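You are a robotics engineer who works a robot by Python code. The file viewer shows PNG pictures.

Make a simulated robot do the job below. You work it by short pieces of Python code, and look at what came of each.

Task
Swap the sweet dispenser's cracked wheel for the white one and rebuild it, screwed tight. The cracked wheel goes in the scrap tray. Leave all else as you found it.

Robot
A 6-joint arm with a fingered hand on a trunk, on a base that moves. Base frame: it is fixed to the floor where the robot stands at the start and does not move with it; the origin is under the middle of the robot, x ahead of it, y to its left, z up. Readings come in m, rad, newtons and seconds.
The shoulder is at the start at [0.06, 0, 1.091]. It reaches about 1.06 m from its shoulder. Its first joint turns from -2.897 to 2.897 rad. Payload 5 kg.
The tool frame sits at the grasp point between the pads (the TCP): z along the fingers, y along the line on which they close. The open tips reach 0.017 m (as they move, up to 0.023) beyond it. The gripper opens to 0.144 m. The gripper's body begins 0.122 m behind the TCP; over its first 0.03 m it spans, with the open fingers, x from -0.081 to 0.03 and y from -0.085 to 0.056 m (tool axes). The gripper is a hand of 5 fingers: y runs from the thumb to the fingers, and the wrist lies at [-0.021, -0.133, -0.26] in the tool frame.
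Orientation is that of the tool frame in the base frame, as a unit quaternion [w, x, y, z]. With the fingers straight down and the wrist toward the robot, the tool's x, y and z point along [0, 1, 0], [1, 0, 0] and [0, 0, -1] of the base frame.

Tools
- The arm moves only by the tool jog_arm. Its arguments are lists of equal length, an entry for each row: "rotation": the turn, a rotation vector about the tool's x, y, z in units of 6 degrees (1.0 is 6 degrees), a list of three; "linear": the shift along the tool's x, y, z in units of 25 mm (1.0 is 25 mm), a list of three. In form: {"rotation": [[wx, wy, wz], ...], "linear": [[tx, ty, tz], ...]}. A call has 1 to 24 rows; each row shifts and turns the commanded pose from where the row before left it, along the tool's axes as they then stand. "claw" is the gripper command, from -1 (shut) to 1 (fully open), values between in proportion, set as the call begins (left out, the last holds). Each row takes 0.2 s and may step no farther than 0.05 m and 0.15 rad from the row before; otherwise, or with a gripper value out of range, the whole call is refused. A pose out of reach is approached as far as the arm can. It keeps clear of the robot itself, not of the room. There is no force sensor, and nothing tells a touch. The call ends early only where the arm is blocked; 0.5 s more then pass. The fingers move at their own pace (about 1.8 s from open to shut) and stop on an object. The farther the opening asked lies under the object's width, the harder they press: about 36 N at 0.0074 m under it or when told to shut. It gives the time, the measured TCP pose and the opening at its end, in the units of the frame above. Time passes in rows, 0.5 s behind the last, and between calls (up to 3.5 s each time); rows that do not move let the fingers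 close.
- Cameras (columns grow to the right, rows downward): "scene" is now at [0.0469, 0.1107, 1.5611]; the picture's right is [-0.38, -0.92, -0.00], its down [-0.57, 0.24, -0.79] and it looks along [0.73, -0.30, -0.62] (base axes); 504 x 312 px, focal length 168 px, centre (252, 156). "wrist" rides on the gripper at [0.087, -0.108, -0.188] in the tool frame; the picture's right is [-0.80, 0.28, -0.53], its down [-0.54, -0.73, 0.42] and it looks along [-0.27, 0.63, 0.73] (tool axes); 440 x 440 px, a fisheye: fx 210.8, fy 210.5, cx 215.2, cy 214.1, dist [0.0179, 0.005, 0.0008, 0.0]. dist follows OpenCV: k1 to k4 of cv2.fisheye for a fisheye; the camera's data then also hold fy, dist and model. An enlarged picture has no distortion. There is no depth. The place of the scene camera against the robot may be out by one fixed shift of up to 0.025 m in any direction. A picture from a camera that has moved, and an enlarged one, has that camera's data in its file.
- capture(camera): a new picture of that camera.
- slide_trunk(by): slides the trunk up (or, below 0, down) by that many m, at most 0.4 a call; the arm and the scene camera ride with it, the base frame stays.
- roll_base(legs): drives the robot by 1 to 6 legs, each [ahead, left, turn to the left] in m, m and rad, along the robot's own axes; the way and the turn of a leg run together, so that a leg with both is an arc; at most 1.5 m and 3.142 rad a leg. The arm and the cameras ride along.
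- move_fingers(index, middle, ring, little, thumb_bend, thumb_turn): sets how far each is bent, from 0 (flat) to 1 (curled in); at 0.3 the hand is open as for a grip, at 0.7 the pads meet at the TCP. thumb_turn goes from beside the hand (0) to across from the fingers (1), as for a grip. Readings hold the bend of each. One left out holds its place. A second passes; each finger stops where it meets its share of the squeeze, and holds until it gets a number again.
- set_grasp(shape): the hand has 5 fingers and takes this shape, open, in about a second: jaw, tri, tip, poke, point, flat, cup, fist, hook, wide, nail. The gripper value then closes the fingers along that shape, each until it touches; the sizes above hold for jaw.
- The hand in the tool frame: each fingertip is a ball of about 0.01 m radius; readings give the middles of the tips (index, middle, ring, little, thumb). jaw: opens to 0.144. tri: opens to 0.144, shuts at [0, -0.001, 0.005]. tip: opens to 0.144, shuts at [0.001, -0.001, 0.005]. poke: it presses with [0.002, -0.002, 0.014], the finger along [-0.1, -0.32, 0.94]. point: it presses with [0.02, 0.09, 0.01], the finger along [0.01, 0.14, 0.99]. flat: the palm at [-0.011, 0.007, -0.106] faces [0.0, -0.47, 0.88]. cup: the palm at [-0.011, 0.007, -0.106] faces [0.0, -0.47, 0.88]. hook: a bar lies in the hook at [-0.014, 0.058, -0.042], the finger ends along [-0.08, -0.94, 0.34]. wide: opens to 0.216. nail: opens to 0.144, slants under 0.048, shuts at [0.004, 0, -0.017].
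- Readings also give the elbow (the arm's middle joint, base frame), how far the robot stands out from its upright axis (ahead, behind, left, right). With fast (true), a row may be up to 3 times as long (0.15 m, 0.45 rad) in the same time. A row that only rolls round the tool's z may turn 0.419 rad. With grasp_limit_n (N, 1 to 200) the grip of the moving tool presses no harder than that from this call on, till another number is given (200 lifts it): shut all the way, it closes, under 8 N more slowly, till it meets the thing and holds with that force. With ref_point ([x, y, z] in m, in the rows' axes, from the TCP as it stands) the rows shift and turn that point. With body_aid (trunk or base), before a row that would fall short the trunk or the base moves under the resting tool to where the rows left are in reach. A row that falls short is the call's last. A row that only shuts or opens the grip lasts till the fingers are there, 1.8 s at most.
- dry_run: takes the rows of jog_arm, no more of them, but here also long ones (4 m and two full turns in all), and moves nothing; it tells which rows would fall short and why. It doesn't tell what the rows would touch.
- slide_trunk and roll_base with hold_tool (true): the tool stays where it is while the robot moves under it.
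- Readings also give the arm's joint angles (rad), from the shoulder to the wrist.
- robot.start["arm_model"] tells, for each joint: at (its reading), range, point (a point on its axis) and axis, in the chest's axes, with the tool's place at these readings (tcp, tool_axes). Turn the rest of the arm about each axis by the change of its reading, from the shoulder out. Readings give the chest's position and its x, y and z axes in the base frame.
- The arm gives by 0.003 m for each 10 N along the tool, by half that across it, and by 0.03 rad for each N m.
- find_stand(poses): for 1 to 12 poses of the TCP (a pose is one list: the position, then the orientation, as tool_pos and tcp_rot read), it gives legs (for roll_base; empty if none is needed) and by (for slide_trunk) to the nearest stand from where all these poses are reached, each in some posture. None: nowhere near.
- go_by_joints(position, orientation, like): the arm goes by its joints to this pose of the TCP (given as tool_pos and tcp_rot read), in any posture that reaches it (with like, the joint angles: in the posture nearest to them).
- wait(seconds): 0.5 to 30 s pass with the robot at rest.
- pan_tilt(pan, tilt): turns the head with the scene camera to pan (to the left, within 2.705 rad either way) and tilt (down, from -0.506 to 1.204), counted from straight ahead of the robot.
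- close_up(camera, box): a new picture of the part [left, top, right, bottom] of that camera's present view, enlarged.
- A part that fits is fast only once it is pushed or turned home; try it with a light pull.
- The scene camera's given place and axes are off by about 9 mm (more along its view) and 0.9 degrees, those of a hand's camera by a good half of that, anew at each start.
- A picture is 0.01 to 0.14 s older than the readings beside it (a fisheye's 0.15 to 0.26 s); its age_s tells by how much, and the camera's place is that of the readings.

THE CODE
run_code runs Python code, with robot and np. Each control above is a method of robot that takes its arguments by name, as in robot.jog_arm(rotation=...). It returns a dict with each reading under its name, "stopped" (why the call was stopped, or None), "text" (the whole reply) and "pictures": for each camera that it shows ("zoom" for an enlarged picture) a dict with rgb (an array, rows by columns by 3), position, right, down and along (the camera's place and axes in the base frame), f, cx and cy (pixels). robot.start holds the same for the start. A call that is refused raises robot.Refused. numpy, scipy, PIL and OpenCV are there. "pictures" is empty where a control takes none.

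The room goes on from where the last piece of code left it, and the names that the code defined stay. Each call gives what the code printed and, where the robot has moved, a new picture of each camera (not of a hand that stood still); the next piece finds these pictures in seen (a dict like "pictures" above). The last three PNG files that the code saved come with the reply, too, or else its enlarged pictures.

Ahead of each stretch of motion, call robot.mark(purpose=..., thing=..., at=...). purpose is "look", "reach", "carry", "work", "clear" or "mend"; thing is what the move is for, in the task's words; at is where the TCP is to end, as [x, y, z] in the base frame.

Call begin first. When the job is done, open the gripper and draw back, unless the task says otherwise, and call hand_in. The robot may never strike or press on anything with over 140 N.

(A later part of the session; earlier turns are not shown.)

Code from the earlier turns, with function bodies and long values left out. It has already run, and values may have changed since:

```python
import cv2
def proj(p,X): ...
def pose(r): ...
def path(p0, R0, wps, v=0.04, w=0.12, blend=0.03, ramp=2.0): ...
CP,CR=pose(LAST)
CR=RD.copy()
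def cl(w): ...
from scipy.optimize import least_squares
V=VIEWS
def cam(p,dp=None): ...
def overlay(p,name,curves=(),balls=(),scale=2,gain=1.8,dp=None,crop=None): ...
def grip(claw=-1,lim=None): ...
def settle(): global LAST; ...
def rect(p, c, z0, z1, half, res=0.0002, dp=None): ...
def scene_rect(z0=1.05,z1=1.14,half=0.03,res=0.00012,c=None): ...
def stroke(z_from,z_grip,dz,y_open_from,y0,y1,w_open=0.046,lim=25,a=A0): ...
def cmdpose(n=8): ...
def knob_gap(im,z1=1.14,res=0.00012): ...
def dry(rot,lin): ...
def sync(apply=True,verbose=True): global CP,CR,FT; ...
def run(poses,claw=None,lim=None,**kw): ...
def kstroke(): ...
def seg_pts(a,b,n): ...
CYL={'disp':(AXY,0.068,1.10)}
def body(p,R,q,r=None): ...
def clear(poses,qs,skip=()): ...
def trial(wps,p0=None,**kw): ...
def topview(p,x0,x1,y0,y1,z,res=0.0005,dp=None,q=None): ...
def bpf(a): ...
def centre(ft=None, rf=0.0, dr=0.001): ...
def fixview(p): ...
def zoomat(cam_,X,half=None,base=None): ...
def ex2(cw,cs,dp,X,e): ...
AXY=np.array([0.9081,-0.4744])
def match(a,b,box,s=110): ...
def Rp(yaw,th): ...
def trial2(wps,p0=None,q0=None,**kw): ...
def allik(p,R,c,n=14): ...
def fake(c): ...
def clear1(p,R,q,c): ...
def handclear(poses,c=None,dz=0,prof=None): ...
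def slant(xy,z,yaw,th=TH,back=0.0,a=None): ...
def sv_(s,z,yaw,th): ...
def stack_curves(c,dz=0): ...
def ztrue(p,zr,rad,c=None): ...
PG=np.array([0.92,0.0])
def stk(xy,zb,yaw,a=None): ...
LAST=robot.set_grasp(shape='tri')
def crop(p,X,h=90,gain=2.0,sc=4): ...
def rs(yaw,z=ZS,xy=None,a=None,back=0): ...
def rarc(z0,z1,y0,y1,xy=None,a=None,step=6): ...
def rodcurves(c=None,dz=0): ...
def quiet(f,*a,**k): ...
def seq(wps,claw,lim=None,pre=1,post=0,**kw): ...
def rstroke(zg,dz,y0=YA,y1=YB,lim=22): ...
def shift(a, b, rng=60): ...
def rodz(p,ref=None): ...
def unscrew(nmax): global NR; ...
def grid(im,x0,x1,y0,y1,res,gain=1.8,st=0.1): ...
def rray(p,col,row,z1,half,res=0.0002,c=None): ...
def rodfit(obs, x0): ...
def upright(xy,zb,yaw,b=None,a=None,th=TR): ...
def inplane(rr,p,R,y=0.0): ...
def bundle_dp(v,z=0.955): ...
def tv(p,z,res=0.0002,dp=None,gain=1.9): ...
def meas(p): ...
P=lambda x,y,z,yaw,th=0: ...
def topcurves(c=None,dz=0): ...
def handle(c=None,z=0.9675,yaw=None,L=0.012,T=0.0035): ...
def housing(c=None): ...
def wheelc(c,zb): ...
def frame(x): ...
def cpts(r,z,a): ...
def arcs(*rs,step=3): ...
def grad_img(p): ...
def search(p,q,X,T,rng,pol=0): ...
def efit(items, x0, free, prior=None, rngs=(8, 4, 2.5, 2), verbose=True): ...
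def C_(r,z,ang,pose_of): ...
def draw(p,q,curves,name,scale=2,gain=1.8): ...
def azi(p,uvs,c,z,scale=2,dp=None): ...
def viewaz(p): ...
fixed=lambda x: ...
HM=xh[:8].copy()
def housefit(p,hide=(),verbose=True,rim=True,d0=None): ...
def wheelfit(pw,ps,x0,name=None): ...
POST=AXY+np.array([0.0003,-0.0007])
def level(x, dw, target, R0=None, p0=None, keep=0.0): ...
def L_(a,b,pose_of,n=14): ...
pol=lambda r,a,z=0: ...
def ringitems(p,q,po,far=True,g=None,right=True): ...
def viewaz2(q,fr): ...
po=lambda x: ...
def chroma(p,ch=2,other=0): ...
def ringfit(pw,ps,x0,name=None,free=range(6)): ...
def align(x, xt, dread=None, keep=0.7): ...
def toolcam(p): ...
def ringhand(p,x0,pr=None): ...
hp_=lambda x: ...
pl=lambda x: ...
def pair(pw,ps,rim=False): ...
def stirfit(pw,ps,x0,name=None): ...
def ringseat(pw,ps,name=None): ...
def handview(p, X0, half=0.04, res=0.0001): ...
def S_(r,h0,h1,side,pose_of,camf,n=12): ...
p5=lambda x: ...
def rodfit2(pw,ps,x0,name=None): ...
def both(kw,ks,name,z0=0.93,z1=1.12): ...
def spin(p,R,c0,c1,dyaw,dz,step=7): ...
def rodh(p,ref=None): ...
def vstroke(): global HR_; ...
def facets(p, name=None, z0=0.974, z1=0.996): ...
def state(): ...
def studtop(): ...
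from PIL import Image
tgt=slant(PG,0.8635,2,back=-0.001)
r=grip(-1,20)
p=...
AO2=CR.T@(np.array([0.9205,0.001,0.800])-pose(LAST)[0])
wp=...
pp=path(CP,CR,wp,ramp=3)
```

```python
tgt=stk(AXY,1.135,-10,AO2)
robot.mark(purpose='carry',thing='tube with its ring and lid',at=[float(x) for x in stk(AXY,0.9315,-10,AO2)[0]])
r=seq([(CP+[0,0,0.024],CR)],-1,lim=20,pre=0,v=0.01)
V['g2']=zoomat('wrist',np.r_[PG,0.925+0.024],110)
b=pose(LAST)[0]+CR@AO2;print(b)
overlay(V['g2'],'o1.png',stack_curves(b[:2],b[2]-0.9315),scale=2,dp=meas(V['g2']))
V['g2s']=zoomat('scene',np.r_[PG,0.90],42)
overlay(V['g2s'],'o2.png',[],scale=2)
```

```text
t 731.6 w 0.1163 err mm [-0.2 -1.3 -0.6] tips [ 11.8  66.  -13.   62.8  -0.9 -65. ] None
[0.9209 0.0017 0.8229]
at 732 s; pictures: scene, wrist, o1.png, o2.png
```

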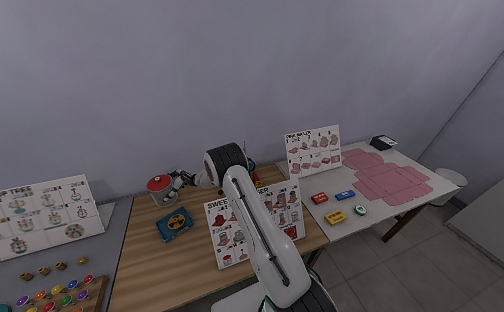

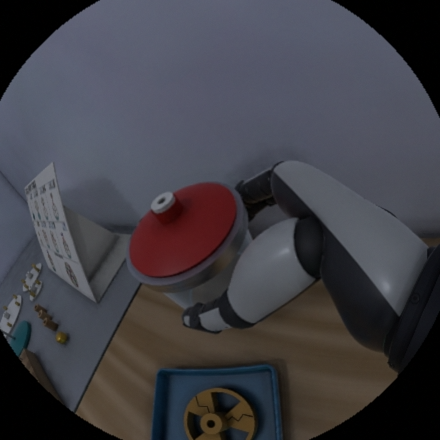

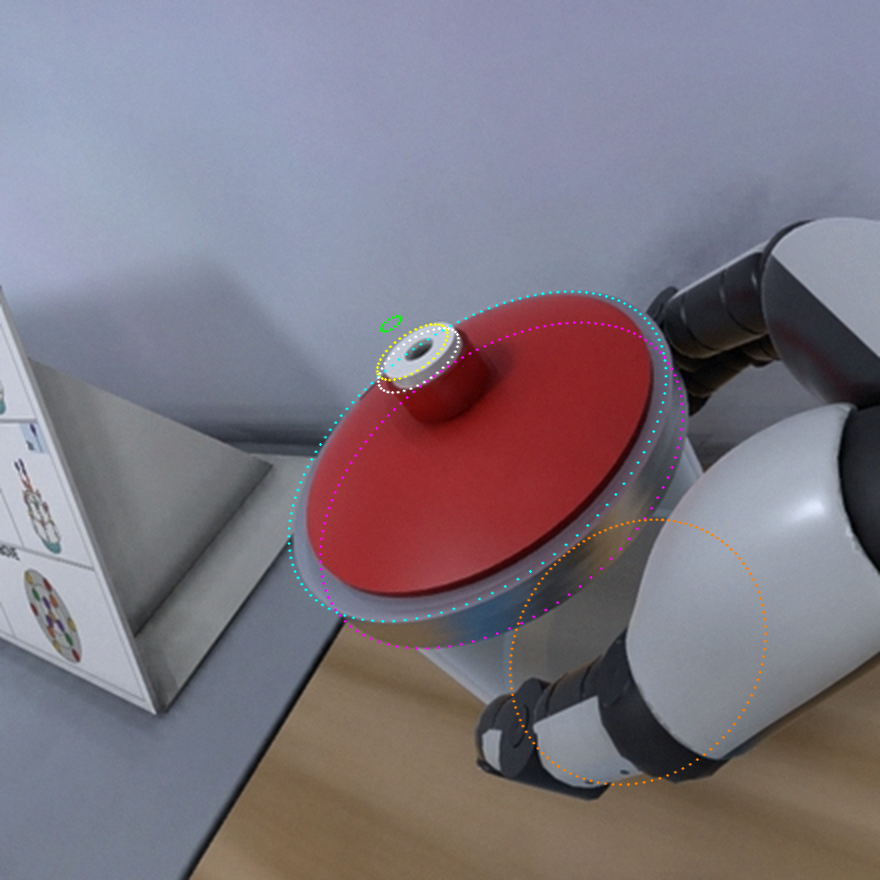

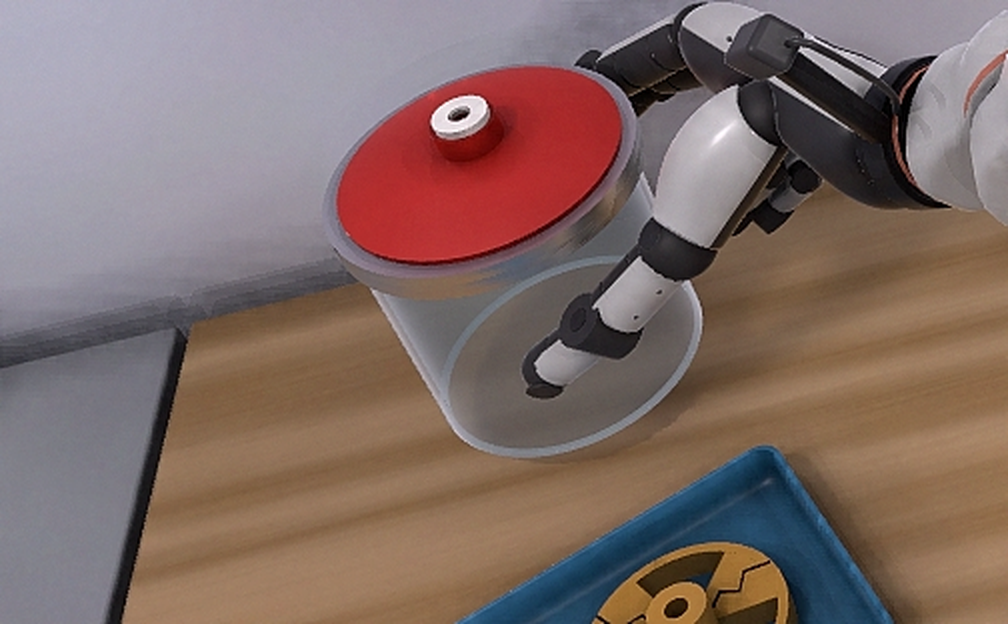

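```python
AO2=AO2+CR.T@np.array([0,-0.0008,0])
wp=[stk([0.915,-0.10],0.97,0,AO2)+(0.03,),stk([0.91,-0.33],1.135,-6,AO2)+(0.035,),stk(AXY,1.135,-10,AO2)+(0.028,),stk(AXY,0.9315+0.052,-10,AO2)+(0.018,)]
print(trial(wp,ramp=3))
pp=path(CP,CR,wp,ramp=3)
for p_,R_ in pp: 
    b=p_+R_@AO2; d=np.linalg.norm(b[:2]-AXY)
    if 0.04<d<0.075: assert b[2]>1.125
print(len(pp))
r=seq(wp,-1,lim=20,pre=0,ramp=3)
settle()
b=pose(LAST)[0]+CR@AO2;print(b)
V['g3']=zoomat('wrist',b+[0,0,0.125],110)
overlay(V['g3'],'o1.png',stack_curves(b[:2],b[2]-0.9315),scale=2,dp=meas(V['g3']))
V['g3s']=zoomat('scene',np.r_[AXY,1.03],50)
overlay(V['g3s'],'o2.png',[],scale=2)
```

```text
('rows 30 dq 0.07 err 0.0000 j6 0.84', {'card': 0.067, 'wall': 0.056, 'disp': 0.08, 'rod': 0.064}, array([ 0.58,  0.79,  0.  ,  1.41,  1.02,  1.26, -1.21]))
30
   t 739.0 w 0.1161 err mm [0.1 1.  0. ] tips [ 11.8  65.7 -13.   62.9   0.9 -65. ] None
[ 0.9077 -0.4738  0.9835]
at 740 s; pictures: scene, wrist, o1.png, o2.png
```

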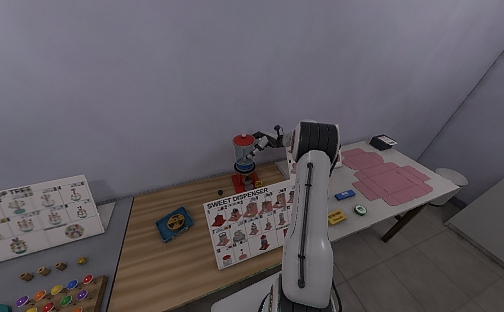

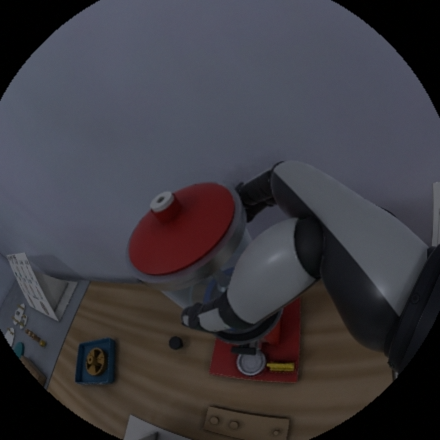

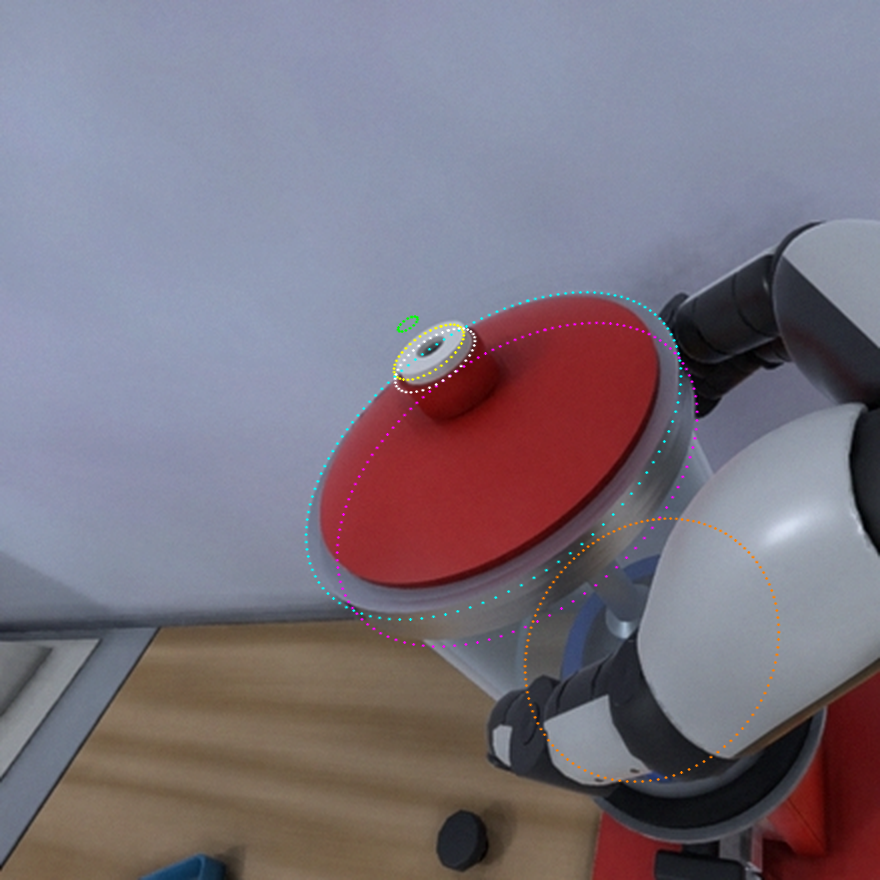

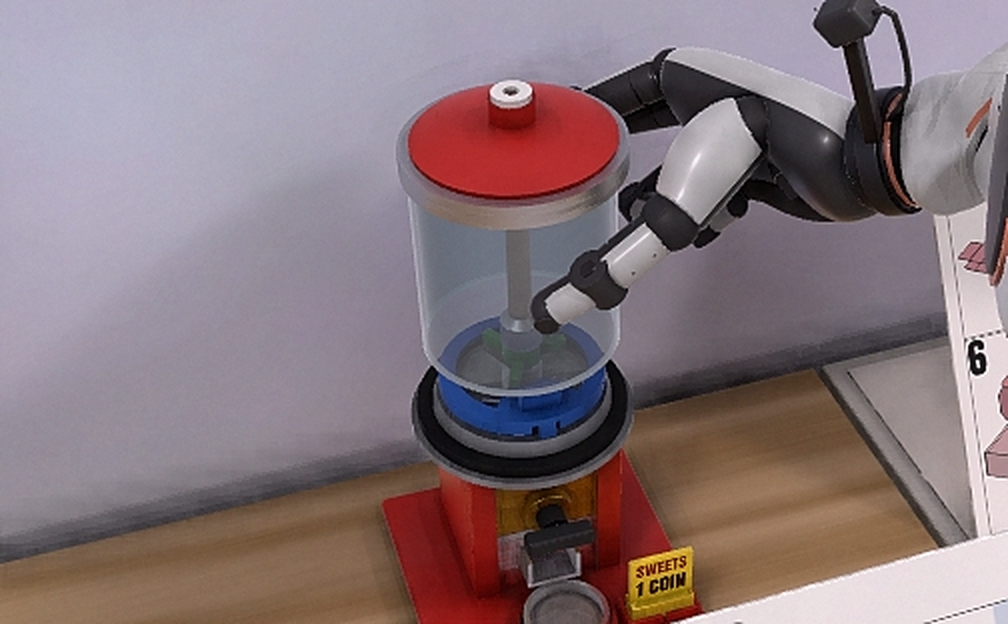

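```python
for k in ['r_scene','r_top','r_base','r_open','v_scene','v_top','v_up','u_scene','u_top','t_scene','t_top','g3s']:
    p=V[k];print(k,p['cam'],round(p['f']),np.asarray(p['rgb']).shape,np.round(p['position'],4),np.round(p['meas'][0],4))
V['g3S']=zoomat('scene',np.r_[AXY,1.04],42)
V['g3t']=zoomat('wrist',b+[0,0,0.16],36)
V['g3m']=zoomat('wrist',b+[0,0,0.12],80)
g=lambda p,s=1.8:np.clip(np.asarray(p['rgb']).astype(float)*s,0,255).astype(np.uint8)
Image.fromarray(np.vstack([np.hstack([g(V['r_scene']),g(V['v_scene'])]),np.hstack([g(V['g3S']),g(V['u_scene'])])])).resize((1512,936),Image.LANCZOS).save('o1.png')
Image.fromarray(np.hstack([g(V['r_top']),g(V['v_top']),g(V['g3t'])])).save('o2.png')
print(HM)
```

```text
r_scene scene 1007 (312, 504, 3) [ 0.1914 -0.2317  1.6306] [ 0.9079 -0.4853  1.0002]
r_top wrist 1623 (440, 440, 3) [ 0.7816 -0.5753  1.173 ] [ 0.9079 -0.4853  1.0002]
r_base wrist 347 (440, 440, 3) [ 0.7816 -0.5753  1.173 ] [ 0.9079 -0.4853  1.0002]
r_open wrist 318 (440, 440, 3) [ 0.7816 -0.5753  1.173 ] [ 0.9079 -0.4853  1.0002]
v_scene scene 1007 (312, 504, 3) [ 0.1917 -0.2317  1.6306] [ 0.9064 -0.487   1.023 ]
v_top wrist 1634 (440, 440, 3) [ 0.7806 -0.5791  1.197 ] [ 0.9064 -0.487   1.023 ]
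v_up wrist 460 (440, 440, 3) [ 0.7806 -0.5791  1.197 ] [ 0.9064 -0.487   1.023 ]
u_scene scene 1007 (312, 504, 3) [ 0.1917 -0.2317  1.6306] [ 0.9074 -0.4858  1.0064]
u_top wrist 1630 (440, 440, 3) [ 0.7812 -0.5784  1.1789] [ 0.9074 -0.4858  1.0064]
t_scene scene 1007 (312, 504, 3) [ 0.1917 -0.2317  1.6306] [ 0.9074 -0.4857  1.0065]
t_top wrist 1630 (440, 440, 3) [ 0.7811 -0.5784  1.1789] [ 0.9074 -0.4857  1.0065]
g3s scene 844 (312, 504, 3) [ 0.1917 -0.2317  1.6306] [ 0.9053 -0.4834  1.0523]
[0.0427 0.9537 0.0531 0.9328 0.0635 0.926  0.0675 0.9209]
at 740 s; pictures: o1.png, o2.png
```

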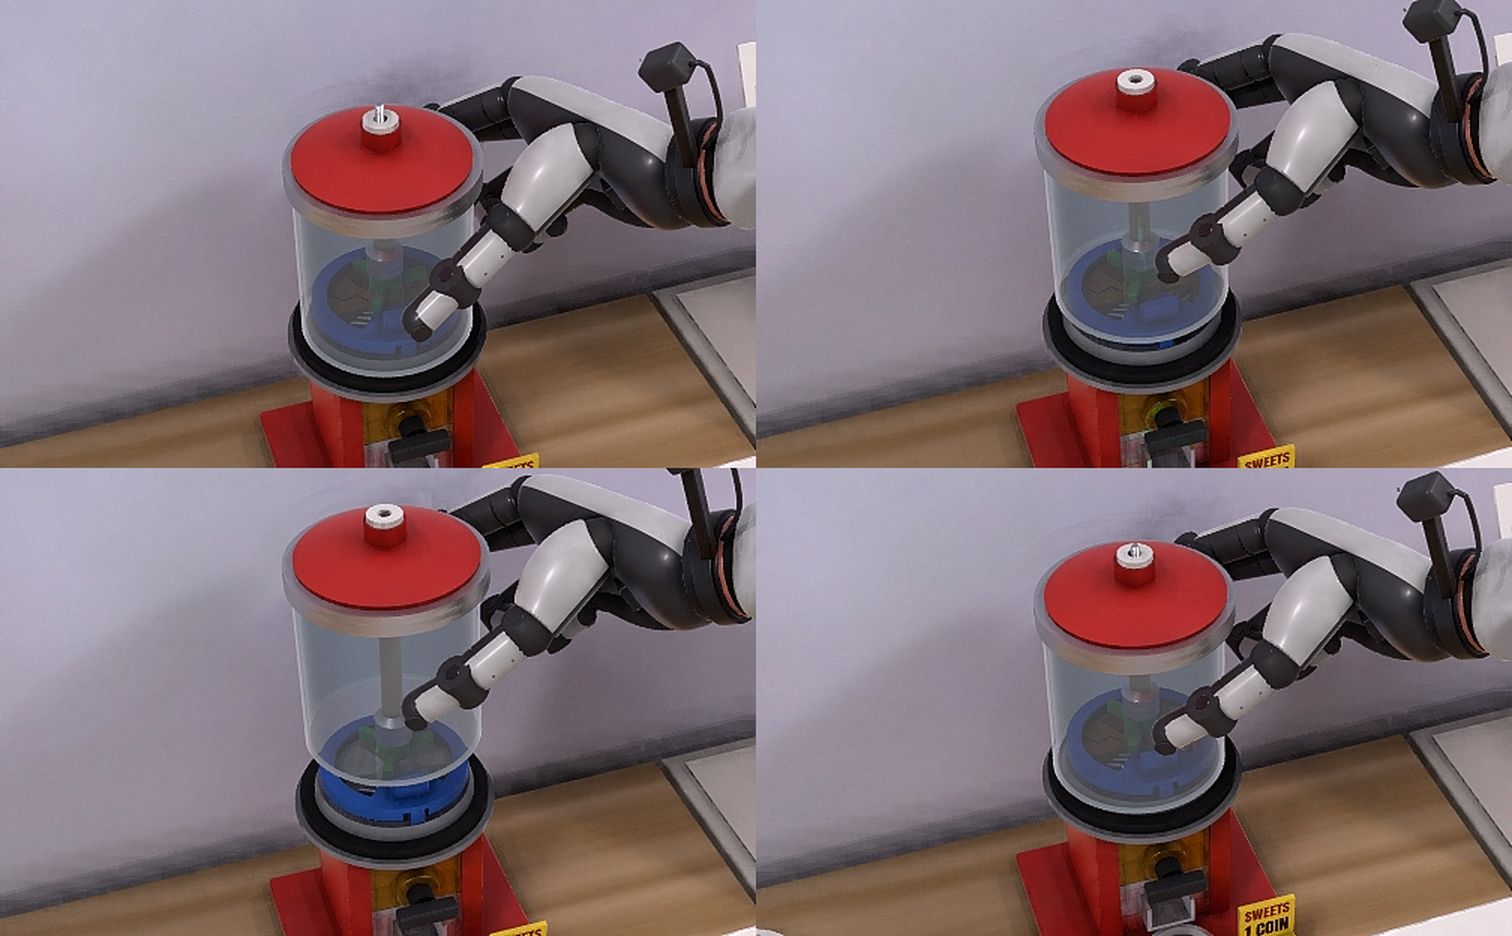

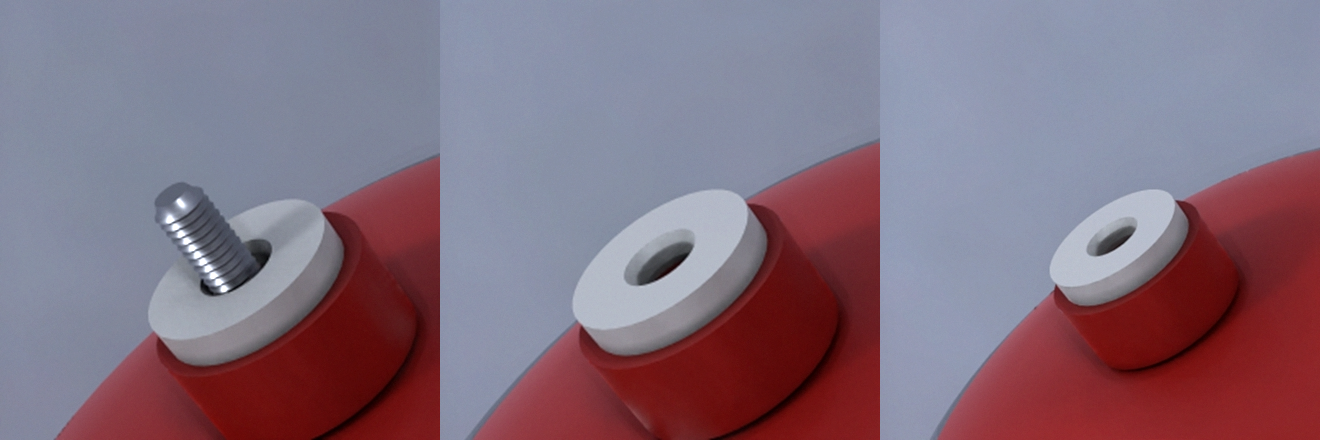

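```python
V['g3b']=zoomat('wrist',np.r_[AXY,0.93],80)
# stack model, origin = washer top centre. x: 0-2 pos, 3-4 tilt, 5.. shape
# shape: 5 lid r,6 lid z,7 ring r,8 ring top z,9 ring bottom z,10 washer r,11 tube r,12 tube bottom z, 13 boss r, 14 boss top z
def stackitems(pw,pt,ps,qw,qt,qs,washer=True):
    aw=viewaz(pw);as_=viewaz(ps);G=lambda i:(lambda x:x[i])
    cw=lambda x:qw;ct=lambda x:qt;cs=lambda x:qs
    it=[(chroma(pw),cw,C_(G(5),G(6),arcs((aw-95,aw+100),step=4),p5),0,1),
        (pw,cw,C_(G(7),G(8),arcs((aw-150,aw-75),(aw+85,aw+140),step=4),p5),0,1),
        (pw,cw,C_(G(7),G(9),arcs((aw-65,aw-35),step=3),p5),0,1),
        (chroma(ps),cs,C_(G(5),G(6),arcs((as_-100,as_+100),step=4),p5),0,1),
        (ps,cs,C_(G(7),G(9),arcs((as_-60,as_+60),step=4),p5),0,1),
        (ps,cs,C_(G(11),G(12),arcs((as_-50,as_+50),step=3),p5),0,1)]
    if washer: it+=[(pt,ct,C_(G(10),0.0,arcs((aw+95,aw+265),step=6),p5),0,0.4),(ps,cs,C_(G(10),0.0,arcs((as_+90,as_+270),step=15),p5),0,1)]
    return it
def scurves(x):
    o,R=p5(x);a=np.arange(0,360,4)
    return [o+cpts(r,z,a)[0]@R.T for r,z in [(x[5],x[6]),(x[7],x[8]),(x[7],x[9]),(x[10],0),(x[11],x[12])]]
x0=np.r_[POST,1.094,0,0, 0.056,-0.031,0.0625,-0.031,-0.0455,0.011,0.058,-0.1625]
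qw=cam(V['r_open'],meas(V['r_open']));qt=cam(V['r_top'],meas(V['r_top']));qs,ds=housefit(V['r_scene'],rim=False);print(ds)
a1=draw(V['r_open'],qw,scurves(x0),None,2);a2=draw(V['r_scene'],qs,scurves(x0),None,2)
Image.fromarray(a1).save('o1.png');Image.fromarray(a2).save('o2.png')
Image.fromarray(g(V['g3b'])).resize((880,880)).save('o3.png')
```

```text
 fit ['20:2.28/2.28', '46:-0.07/0.09', '23:-0.06/0.12']
[0.0004 0.0008 0.0011]
at 740 s; pictures: o1.png, o2.png, o3.png
```

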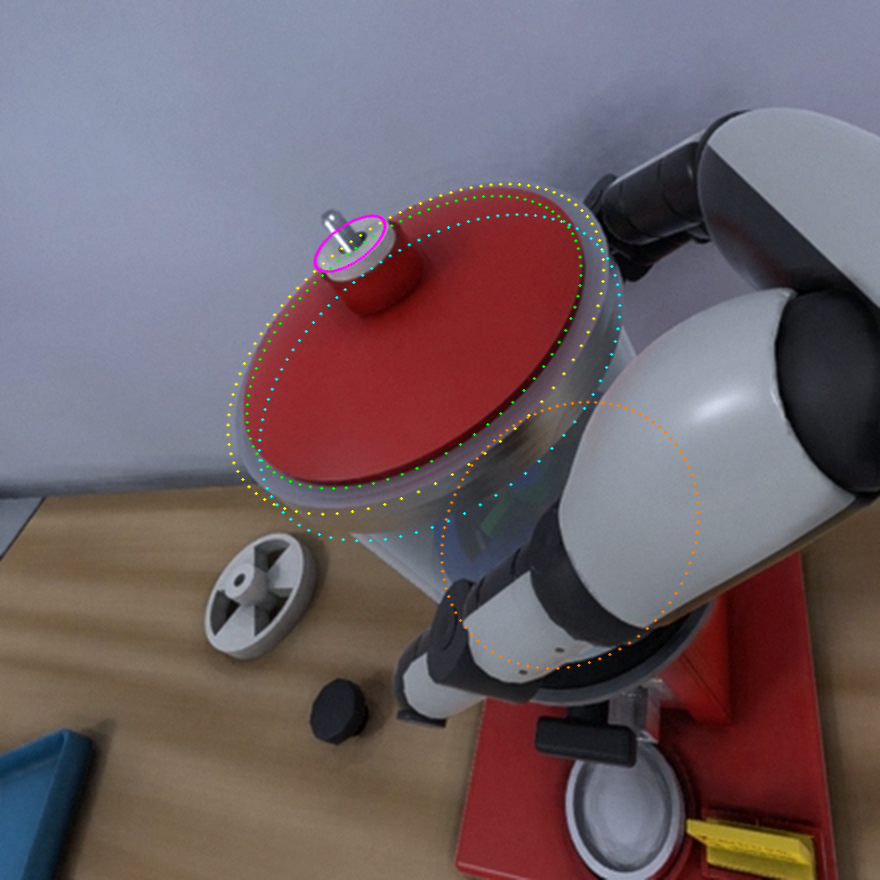

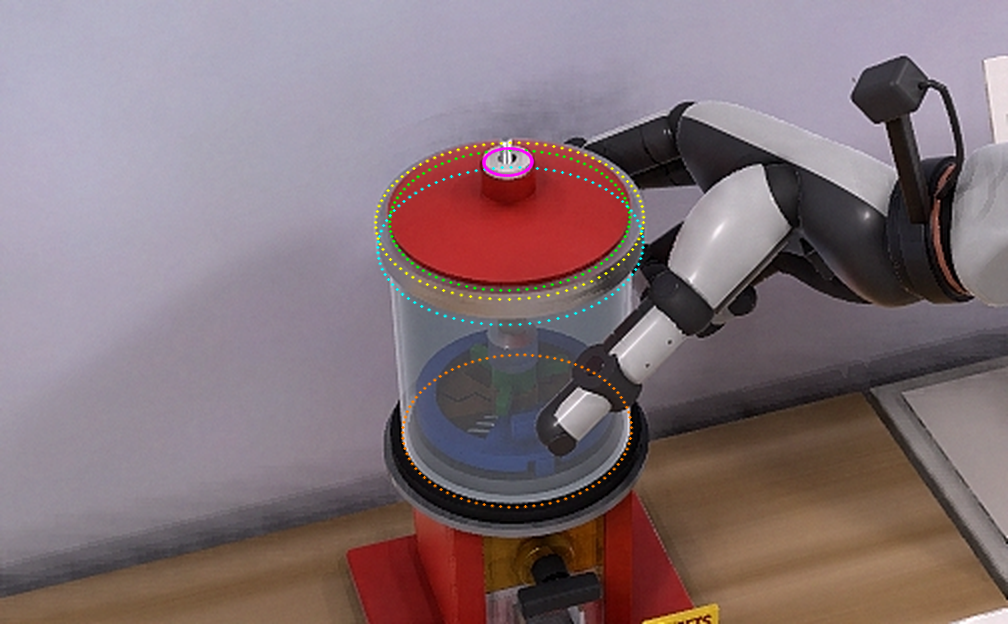

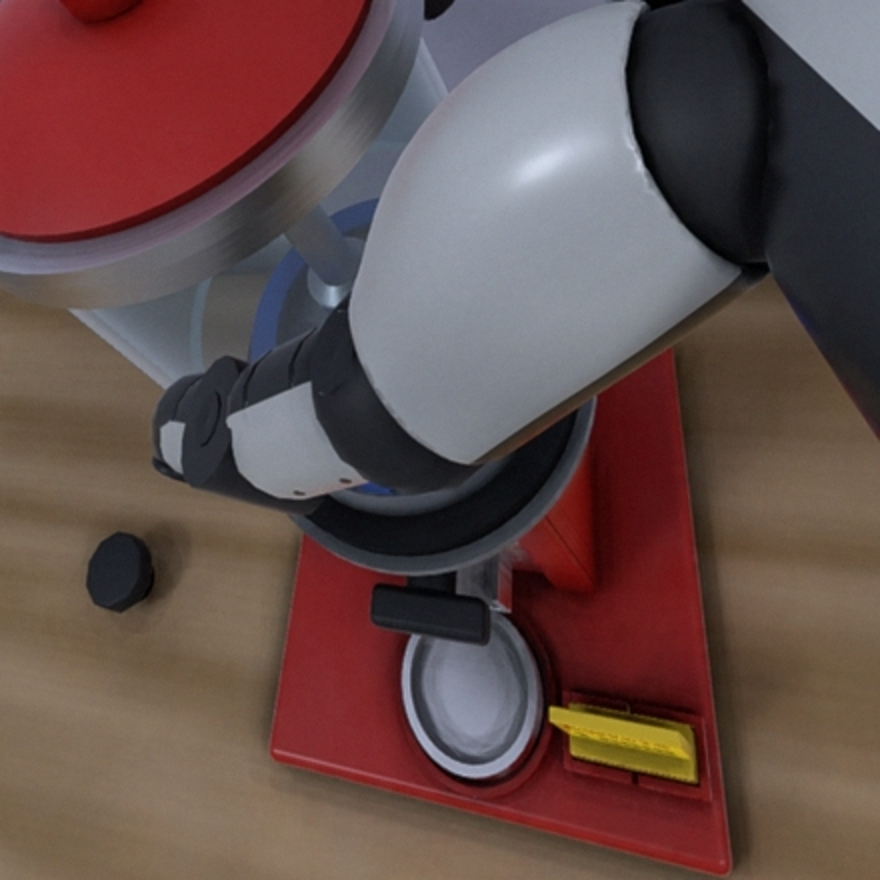

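```python
def basefit(p,m0=None,sig=None,verbose=False):
    az=viewaz(p);w=p['cam']=='wrist'
    if m0 is None:m0=meas(p)[:3] if w else np.array([0.0004,-0.0004,0.0004])
    cf=lambda x:cam(p,np.r_[x[:3],0,0,0])
    it=[(p,cf,C_(HM[4],HM[5],arcs((az-70,az+55) if not w else (az-60,az+20),step=3),fixed),0,1),(p,cf,C_(HM[6],HM[7],arcs((az-60,az+25),step=3),fixed),0,1)]
    x=efit(it,m0,range(3),prior=lambda x:(x-m0)/(sig or 0.0003),rngs=(4,3,2),verbose=verbose)
    return cam(p,np.r_[x,0,0,0]),x
def stackitems(pw,pt,ps,qw,qt,qs,washer=True):
    aw=viewaz(pw);as_=viewaz(ps);G=lambda i:(lambda x:x[i])
    cw=lambda x:qw;ct=lambda x:qt;cs=lambda x:qs
    it=[(chroma(pw,0,2),cw,C_(G(5),G(6),arcs((aw-70,aw+70),step=4),p5),0,1),
        (chroma(pw,0,2),cw,C_(G(5),G(13),arcs((aw+90,aw+140),(aw+225,aw+270),step=4),p5),0,1),
        (chroma(ps,0,2),cs,C_(G(5),G(6),arcs((as_-80,as_+80),step=4),p5),0,1),
        (chroma(ps,0,2),cs,C_(G(5),G(13),arcs((as_+100,as_+150),(as_+210,as_+260),step=4),p5),0,1),
        (ps,cs,C_(G(7),G(9),arcs((as_-60,as_+40),step=4),p5),0,1),
        (ps,cs,C_(G(11),G(12),arcs((as_-50,as_+50),step=3),p5),0,1),
        (pw,cw,S_(0.058,-0.115,-0.075,SIDE,p5,cw),0,0.7)]
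    if washer: it+=[(pt,ct,C_(G(10),0.0,arcs((aw+95,aw+140),(aw+215,aw+265),(aw-60,aw+60),step=6),p5),0,0.25)]
    return it
x0=np.r_[POST,1.094,0,0, 0.056,-0.0295,0.0625,-0.031,-0.0435,0.011,0.058,-0.160,-0.026]
for SIDE in (1,-1):
    X,_=S_(0.058,-0.115,-0.075,SIDE,p5,lambda x:qw)(x0);print(SIDE,proj(qw,X)[[0,-1]]*2)
```

```text
1 [[630.442  364.373 ]
 [598.1792 297.4677]]
-1 [[395.0337 562.1695]
 [332.1931 511.6145]]
at 740 s; pictures: none, as the robot has not moved
```

```python
SIDE=-1
def stackitems(pw,pt,ps,qw,qt,qs,washer=True):
    aw=viewaz(pw);as_=viewaz(ps);G=lambda i:(lambda x:x[i])
    cw=lambda x:qw;ct=lambda x:qt;cs=lambda x:qs
    it=[(chroma(pw,0,2),cw,C_(G(5),G(6),arcs((aw-60,aw+60),step=4),p5),0,1),
        (chroma(pw,0,2),cw,C_(G(5),G(13),arcs((aw+90,aw+140),(aw+225,aw+270),step=4),p5),0,1),
        (chroma(ps,0,2),cs,C_(G(5),G(6),arcs((as_-80,as_+80),step=4),p5),0,1),
        (chroma(ps,0,2),cs,C_(G(5),G(13),arcs((as_+100,as_+130),(as_+230,as_+260),step=4),p5),0,1),
        (ps,cs,C_(G(7),G(9),arcs((as_-60,as_+40),step=4),p5),0,1),
        (ps,cs,C_(G(11),G(12),arcs((as_-50,as_+50),step=3),p5),0,1),
        (pw,cw,S_(0.058,-0.135,-0.10,SIDE,p5,cw),0,0.7)]
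    if washer: it+=[(pt,ct,C_(G(10),0.0,arcs((aw+95,aw+140),(aw+215,aw+265),(aw-60,aw+60),step=6),p5),0,0.25)]
    return it
def scurves(x):
    o,R=p5(x);a=np.arange(0,360,4)
    return [o+cpts(r,z,a)[0]@R.T for r,z in [(x[5],x[6]),(x[5],x[13]),(x[7],x[9]),(x[10],0),(x[11],x[12])]]
qw=cam(V['r_open'],meas(V['r_open']));qt=cam(V['r_top'],meas(V['r_top']));qs,ds=basefit(V['r_scene']);print(ds)
it=stackitems(V['r_open'],V['r_top'],V['r_scene'],qw,qt,qs)
xr=efit(it,x0,[0,1,2,5,6,9,10,12,13],rngs=(4,3,2,2))
print(np.round(xr,4))
a1=draw(V['r_open'],qw,scurves(xr),None,2);a2=draw(V['r_scene'],qs,scurves(xr),None,2);a3=draw(V['r_top'],qt,scurves(xr),None,1)
Image.fromarray(a1).save('o1.png');Image.fromarray(a2).save('o2.png');Image.fromarray(a3).save('o3.png')
```

```text
[0.001  0.0006 0.0004]
 fit ['31:0.29/0.54', '25:-0.23/0.28', '41:-0.47/0.47', '16:1.26/1.26', '26:0.01/0.02', '34:-0.01/0.24', '8:-0.84/0.84', '38:0.00/0.09']
[ 0.909  -0.4757  1.0937  0.      0.      0.0565 -0.0298  0.0625 -0.031  -0.0426  0.0109  0.058  -0.1603 -0.0286]
at 740 s; pictures: o1.png, o2.png, o3.png
```

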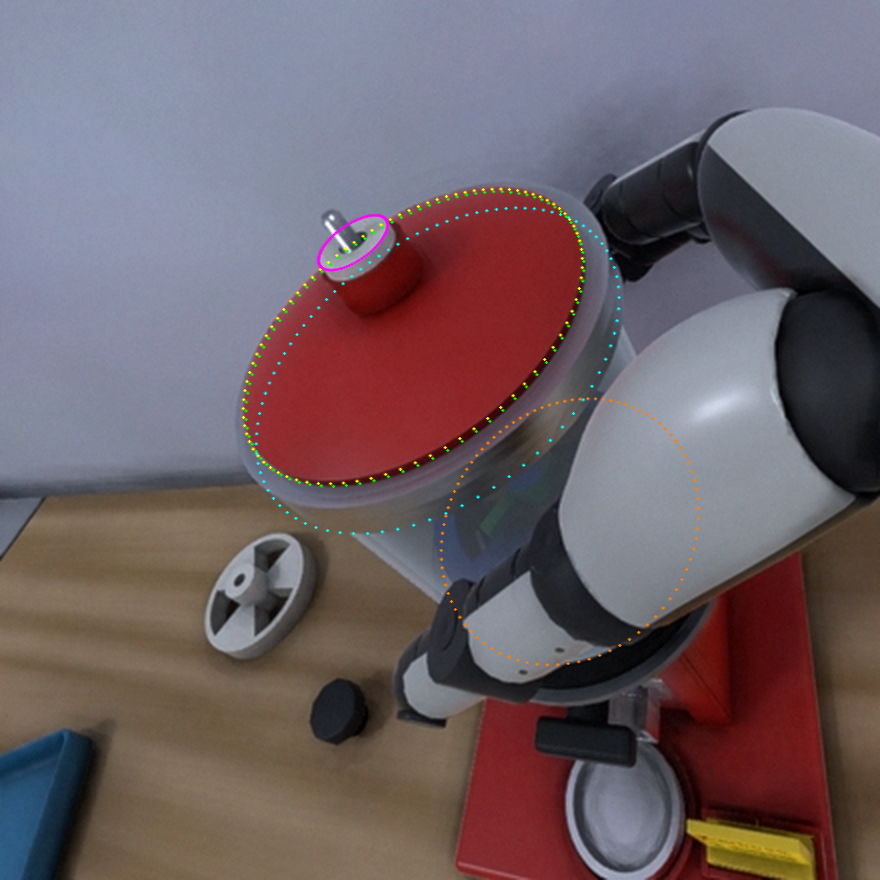

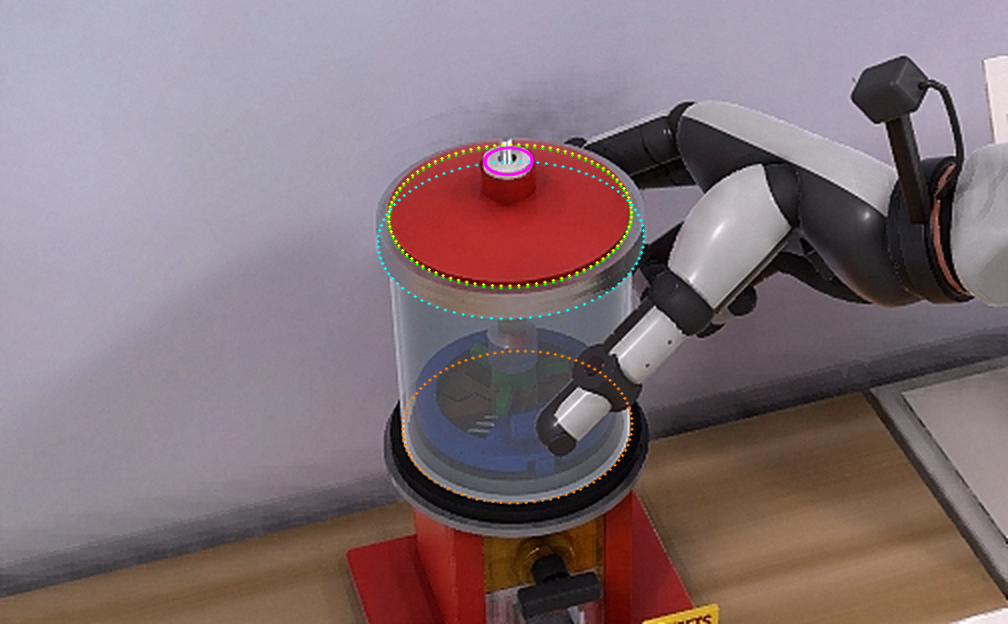

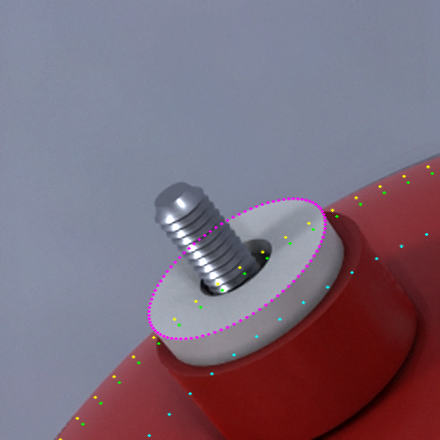

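```python
def fitset(kw,kt,ks,dz,base=None,show=None,xs=None):
    pw,pt,ps=V[kw],V[kt],V[ks]
    d=meas(pw)
    if base is not None:
        _,db=basefit(V[base],sig=0.0005,verbose=True);print(' wrist shift reading',np.round(d[:3]*1000,2),'from base',np.round(db*1000,2))
    qw=cam(pw,d);qt=cam(pt,d);qs,ds=basefit(ps)
    x=(XS if xs is None else xs).copy();x[2]+=dz
    it=stackitems(pw,pt,ps,qw,qt,qs,washer=False)
    x=efit(it,x,range(5),rngs=(6,4,3,2))
    o,R=p5(x);bot=o+R@[0,0,x[12]];lid=o+R@[0,0,-0.025]
    aw=viewaz(pw)
    xw=efit([(pt,lambda y:qt,C_(0.0109,0.0,arcs((aw+95,aw+140),(aw+215,aw+265),(aw-60,aw+60),step=6),p5),0,1)],x,[0,1],rngs=(12,6,3))
    print(kw,'scene shift',np.round(ds*1000,1),'| top-POST',np.round((o[:2]-POST)*1000,1),'z %.4f'%o[2],'lid',np.round((lid[:2]-POST)*1000,1),'bottom',np.round((bot[:2]-POST)*1000,1),'z %.4f'%bot[2],'tilt',np.round(np.degrees(x[3:5]),2),'washer',np.round((xw[:2]-POST)*1000,1))
    if show:
        Image.fromarray(draw(pw,qw,scurves(x),None,2)).save('o1.png');Image.fromarray(draw(ps,qs,scurves(x),None,2)).save('o2.png');Image.fromarray(draw(pt,qt,scurves(xw),None,1)).save('o3.png')
    return x,xw
# refine shape on v (settled pictures)
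pw,pt,ps=V['v_up'],V['v_top'],V['v_scene']
qw=cam(pw,meas(pw));qt=cam(pt,meas(pt));qs,ds=basefit(ps)
x=xr.copy();x[2]+=0.0225
xv=efit(stackitems(pw,pt,ps,qw,qt,qs),x,[0,1,2,3,4,5,6,9,12,13],rngs=(6,4,3,2));print(np.round(xv,4))
XS=xv.copy();XS[2]-=0.0225;XS[3:5]=0;XS[:2]=POST
fitset('r_open','r_top','r_scene',0)
fitset('t_up','t_top','t_scene',0.006)
fitset('v_up','v_top','v_scene',0.0225)
xg,xgw=fitset('g3m','g3t','g3S',0.052,base='g3b',show=True)
```

```text
fit ['31:0.07/0.11', '25:0.15/0.37', '41:-1.77/1.77', '5:2.21/2.21', '26:0.08/0.35', '34:-0.00/0.31', '12:-0.45/0.45', '38:-0.20/0.20']
[ 0.907  -0.4757  1.1152  0.0048  0.0057  0.0556 -0.0308  0.0625 -0.031  -0.0419  0.0109  0.058  -0.1575 -0.0281]
 fit ['31:0.00/0.28', '12:-0.21/0.27', '41:-0.47/0.48', '5:2.28/2.28', '26:0.52/0.52', '34:-0.09/0.11', '12:-0.61/0.61']
 fit ['34:-0.20/0.54']
r_open scene shift [1.  0.6 0.4] | top-POST [ 1.1 -0.5] z 1.0927 lid [ 0.6 -0.3] bottom [-2.3  1.2] z 0.9352 tilt [0.61 1.27] washer [1.7 0.8]
 fit ['31:0.14/0.20', '18:-0.04/0.26', '41:-1.47/1.47', '8:2.00/2.00', '26:0.05/0.22', '34:0.09/0.19', '7:-0.02/0.21']
 fit ['38:0.06/0.65']
t_up scene shift [ 1.  -0.3  0.4] | top-POST [-0.7  1.1] z 1.0970 lid [-0.8  1.3] bottom [-1.   2.6] z 0.9395 tilt [0.56 0.08] washer [0.4 1.5]
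 fit ['31:0.08/0.15', '25:0.05/0.79', '41:-1.64/1.64', '5:2.06/2.06', '26:0.12/0.37', '34:-0.00/0.30', '12:-0.37/0.37']
 fit ['38:-0.25/0.25']
v_up scene shift [ 1.1 -0.3  0.4] | top-POST [-1.3 -0.6] z 1.1152 lid [-1.5 -0.5] bottom [-2.1  0.6] z 0.9577 tilt [0.45 0.27] washer [-1.3 -0.4]
 fit ['27:-0.01/0.01', '26:-0.01/0.01']
 wrist shift reading [0.1  1.03 0.11] from base [-1.88  0.64  0.07]
 fit ['31:-0.18/0.37', '18:0.07/0.54', '41:-0.03/0.52', '8:1.22/1.22', '23:1.96/1.97', '34:0.13/0.24', '12:-0.24/0.43']
 fit ['38:0.17/0.53']
g3m scene shift [ 0.4 -0.4 -0.2] | top-POST [1.1 1.6] z 1.1446 lid [0.  1.7] bottom [-5.6  2.3] z 0.9873 tilt [0.25 2.43] washer [2.7 2.9]
at 740 s; pictures: o1.png, o2.png, o3.png
```

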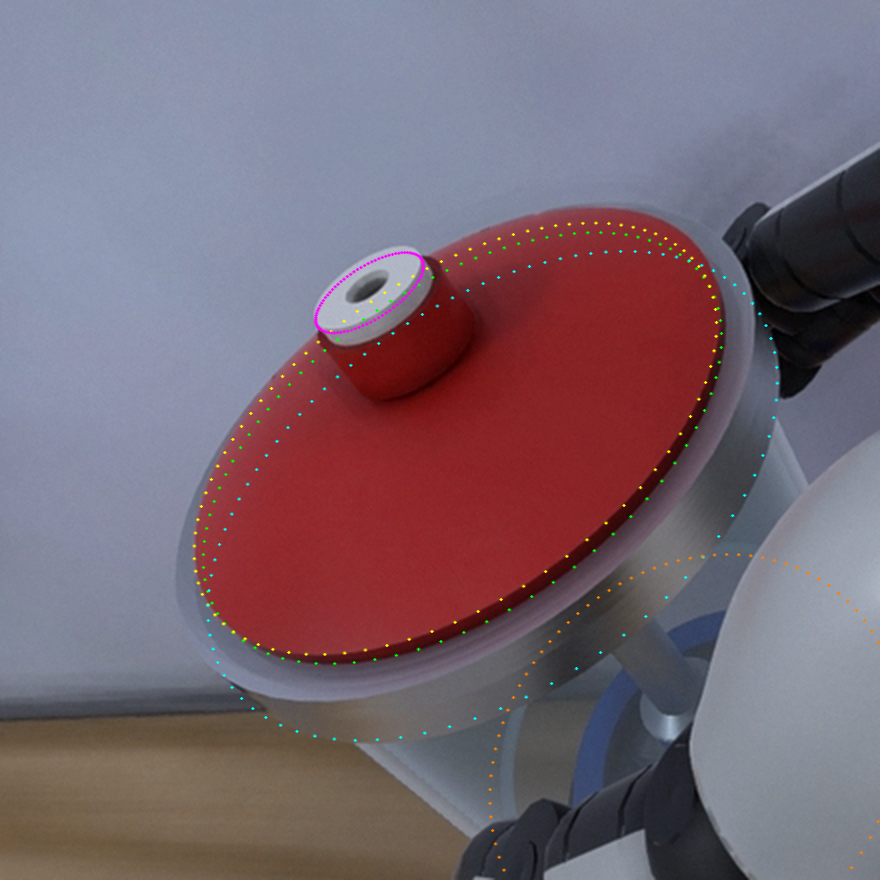

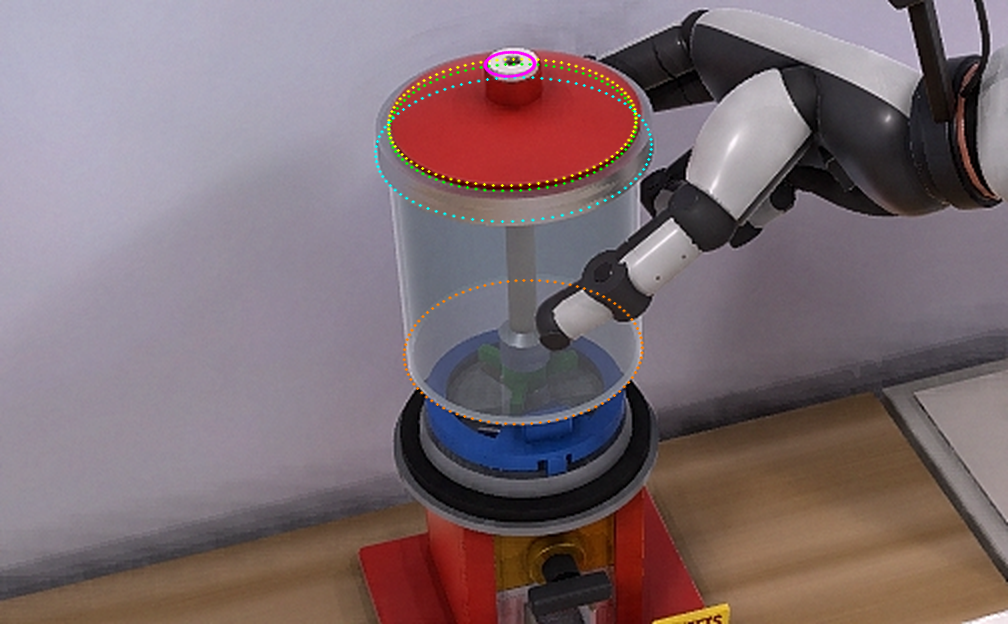

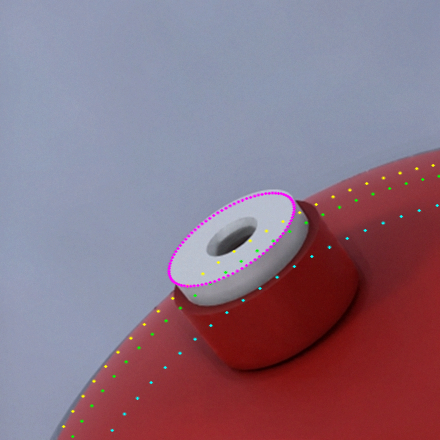

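```python
def redcont(p,seed):
    a=cv2.GaussianBlur(np.asarray(p['rgb']).astype(np.float32),(0,0),0.6)
    c=(a[...,0]-a[...,1])/(a[...,0]+a[...,1]+8)
    c4=cv2.resize(c,None,fx=4,fy=4,interpolation=cv2.INTER_CUBIC)
    m=(c4>0.27).astype(np.uint8);n,lab=cv2.connectedComponents(m)
    l=lab[int(seed[1]*4),int(seed[0]*4)];assert l>0
    cs,_=cv2.findContours((lab==l).astype(np.uint8),cv2.RETR_EXTERNAL,cv2.CHAIN_APPROX_NONE)
    c_=max(cs,key=len)[:,0,:].astype(float);return (c_[::12]+0.5)/4
from scipy.spatial import ConvexHull
def hulld(uv,pts):
    H=ConvexHull(uv);return (pts@H.equations[:,:2].T+H.equations[:,2]).max(1)
AA=np.arange(0,360,2)
def lidpts(x):
    o,R=p5(x);P_=[cpts(x[5],x[6],AA)[0],cpts(x[5],x[13],AA)[0],cpts(x[5]-0.006,x[14],AA)[0]]
    return o+np.vstack(P_)@R.T
def prep(p,q,x):
    o,R=p5(x);az=np.radians(viewaz(p));seed=proj(q,o+np.array([0.035*np.cos(az),0.035*np.sin(az),-0.02]))[0]
    c=redcont(p,seed);w=proj(q,o+[0,0,-0.003])[0];rad=q['f']*0.02/np.linalg.norm(o-q['position'])
    H,W=np.asarray(p['rgb']).shape[:2]
    return c[(np.linalg.norm(c-w,axis=1)>rad)&(c[:,0]>2)&(c[:,1]>2)&(c[:,0]<W-2)&(c[:,1]<H-2)]
def setup(kw,kt,ks,dz,dw=None):
    pw,pt,ps=V[kw],V[kt],V[ks];d=meas(pw) if dw is None else np.r_[dw,0,0,0]
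    qw=cam(pw,d);qt=cam(pt,d);qs,ds=basefit(ps,sig=0.00015)
    x=XS.copy();x[2]+=dz
    return dict(pw=pw,pt=pt,ps=ps,qw=qw,qt=qt,qs=qs,ds=ds,x=x,cw=prep(pw,qw,x),cs=prep(ps,qs,x))
def edges(S,x,rng):
    aw=viewaz(S['pw']);as_=viewaz(S['ps']);G=lambda i:(lambda x:x[i]);cw=lambda x:S['qw'];cs=lambda x:S['qs']
    it=[(S['ps'],S['qs'],C_(G(11),G(12),arcs((as_-55,as_+55),step=3),p5),1,1),
        (S['pw'],S['qw'],S_(0.058,-0.135,-0.10,-1,p5,cw),0,0.7),
        (S['ps'],S['qs'],S_(0.058,-0.135,-0.06,-1,p5,cs),0,0.7)]
    return [(q,m,w)+search(p,q,*m(x),rng,0) for p,q,m,pol,w in it]
def res(S,x,E):
    L=lidpts(x);out=[hulld(proj(S['qw'],L),S['cw'])*0.6,hulld(proj(S['qs'],L),S['cs'])]
    for q,m,w,uv,n,ok in E: out.append(w*((proj(q,m(x)[0])-uv)*n).sum(1)[ok])
    return out
XS=np.r_[POST,1.0937,0,0,0.056,-0.0305,0.0625,-0.031,-0.0426,0.0109,0.058,-0.1600,-0.0281,-0.0245]
SS=[setup('t_up','t_top','t_scene',0.005),setup('v_up','v_top','v_scene',0.0225),setup('g3m','g3t','g3S',0.052)]
sh=[5,6,12,13,14]
def unpack(y):
    out=[]
    for i,S in enumerate(SS):
        x=XS.copy();x[sh]=y[:5];x[:5]=y[5+5*i:10+5*i];out.append(x)
    return out
y=np.r_[XS[sh],np.concatenate([S['x'][:5] for S in SS])]
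for rng in (None,5,3,2):
    EE=[edges(S,x,rng) if rng else [] for S,x in zip(SS,unpack(y))]
    f=lambda y:np.concatenate([np.concatenate(res(S,x,E)) for S,x,E in zip(SS,unpack(y),EE)]+[(y[:5]-XS[sh])/0.001]+[x[3:5]/(0.01 if rng else 0.001) for x in unpack(y)]+[[(y[1]+0.0305)/0.00005]])
    y=least_squares(f,y,loss='soft_l1',f_scale=0.5,x_scale=1e-3).x
print(np.round(y[:5],4))
def report(S,x,E):
    o,R=p5(x);bot=o+R@[0,0,x[12]];lid=o+R@[0,0,-0.025];aw=viewaz(S['pw'])
    xw=efit([(S['pt'],lambda y:S['qt'],C_(0.0109,0.0,arcs((aw+95,aw+140),(aw+215,aw+265),(aw-60,aw+60),step=6),p5),0,1)],x,[0,1],rngs=(10,6,3),verbose=False)
    print(['%.2f/%.2f'%(np.median(r),np.median(np.abs(r))) for r in res(S,x,E)],np.round(S['ds']*1000,1))
    print('  top',np.round((o[:2]-POST)*1000,1),'z %.4f'%o[2],'lid',np.round((lid[:2]-POST)*1000,1),'bottom',np.round((bot[:2]-POST)*1000,1),'z %.4f'%bot[2],'tilt',np.round(np.degrees(x[3:5]),2),'washer',np.round((xw[:2]-POST)*1000,1))
    return xw
for S,x,E in zip(SS,unpack(y),EE): xw=report(S,x,E)
S=SS[-1];x=unpack(y)[-1]
Image.fromarray(draw(S['pw'],S['qw'],scurves(x),None,2)).save('o1.png');Image.fromarray(draw(S['ps'],S['qs'],scurves(x),None,2)).save('o2.png');Image.fromarray(draw(S['pt'],S['qt'],scurves(xw),None,1)).save('o3.png')
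```

```text
[ 0.056  -0.0305 -0.1601 -0.0287 -0.0255]
['0.01/0.26', '0.06/1.04', '-0.27/0.53', '-1.19/1.19', '-0.75/0.75'] [ 1.  -0.4  0.4]
  top [-1.4  0.2] z 1.0985 lid [-1.2  0.4] bottom [-0.   1.5] z 0.9384 tilt [ 0.45 -0.5 ] washer [-1.8 -0. ]
numpy/_core/fromnumeric.py:3860: RuntimeWarning: Mean of empty slice.
  return _methods._mean(a, axis=axis, dtype=dtype,
numpy/_core/_methods.py:144: RuntimeWarning: invalid value encountered in scalar divide
  ret = ret.dtype.type(ret / rcount)
['-0.06/0.25', '-0.19/1.49', '-0.43/0.43', 'nan/nan', '-0.65/0.65'] [ 1.1 -0.3  0.4]
  top [-1.6 -1. ] z 1.1160 lid [-1.4 -0.8] bottom [-0.1  0. ] z 0.9559 tilt [ 0.38 -0.54] washer [-2.2 -1.4]
['-0.01/0.15', '0.59/0.59', '0.73/0.73', '-1.32/1.32', '-0.52/0.52'] [ 0.4 -0.4 -0.2]
  top [0.3 0.8] z 1.1463 lid [-0.1  0.7] bottom [-2.3  0.4] z 0.9861 tilt [-0.14  0.94] washer [0.6 1. ]
at 740 s; pictures: o1.png, o2.png, o3.png
```

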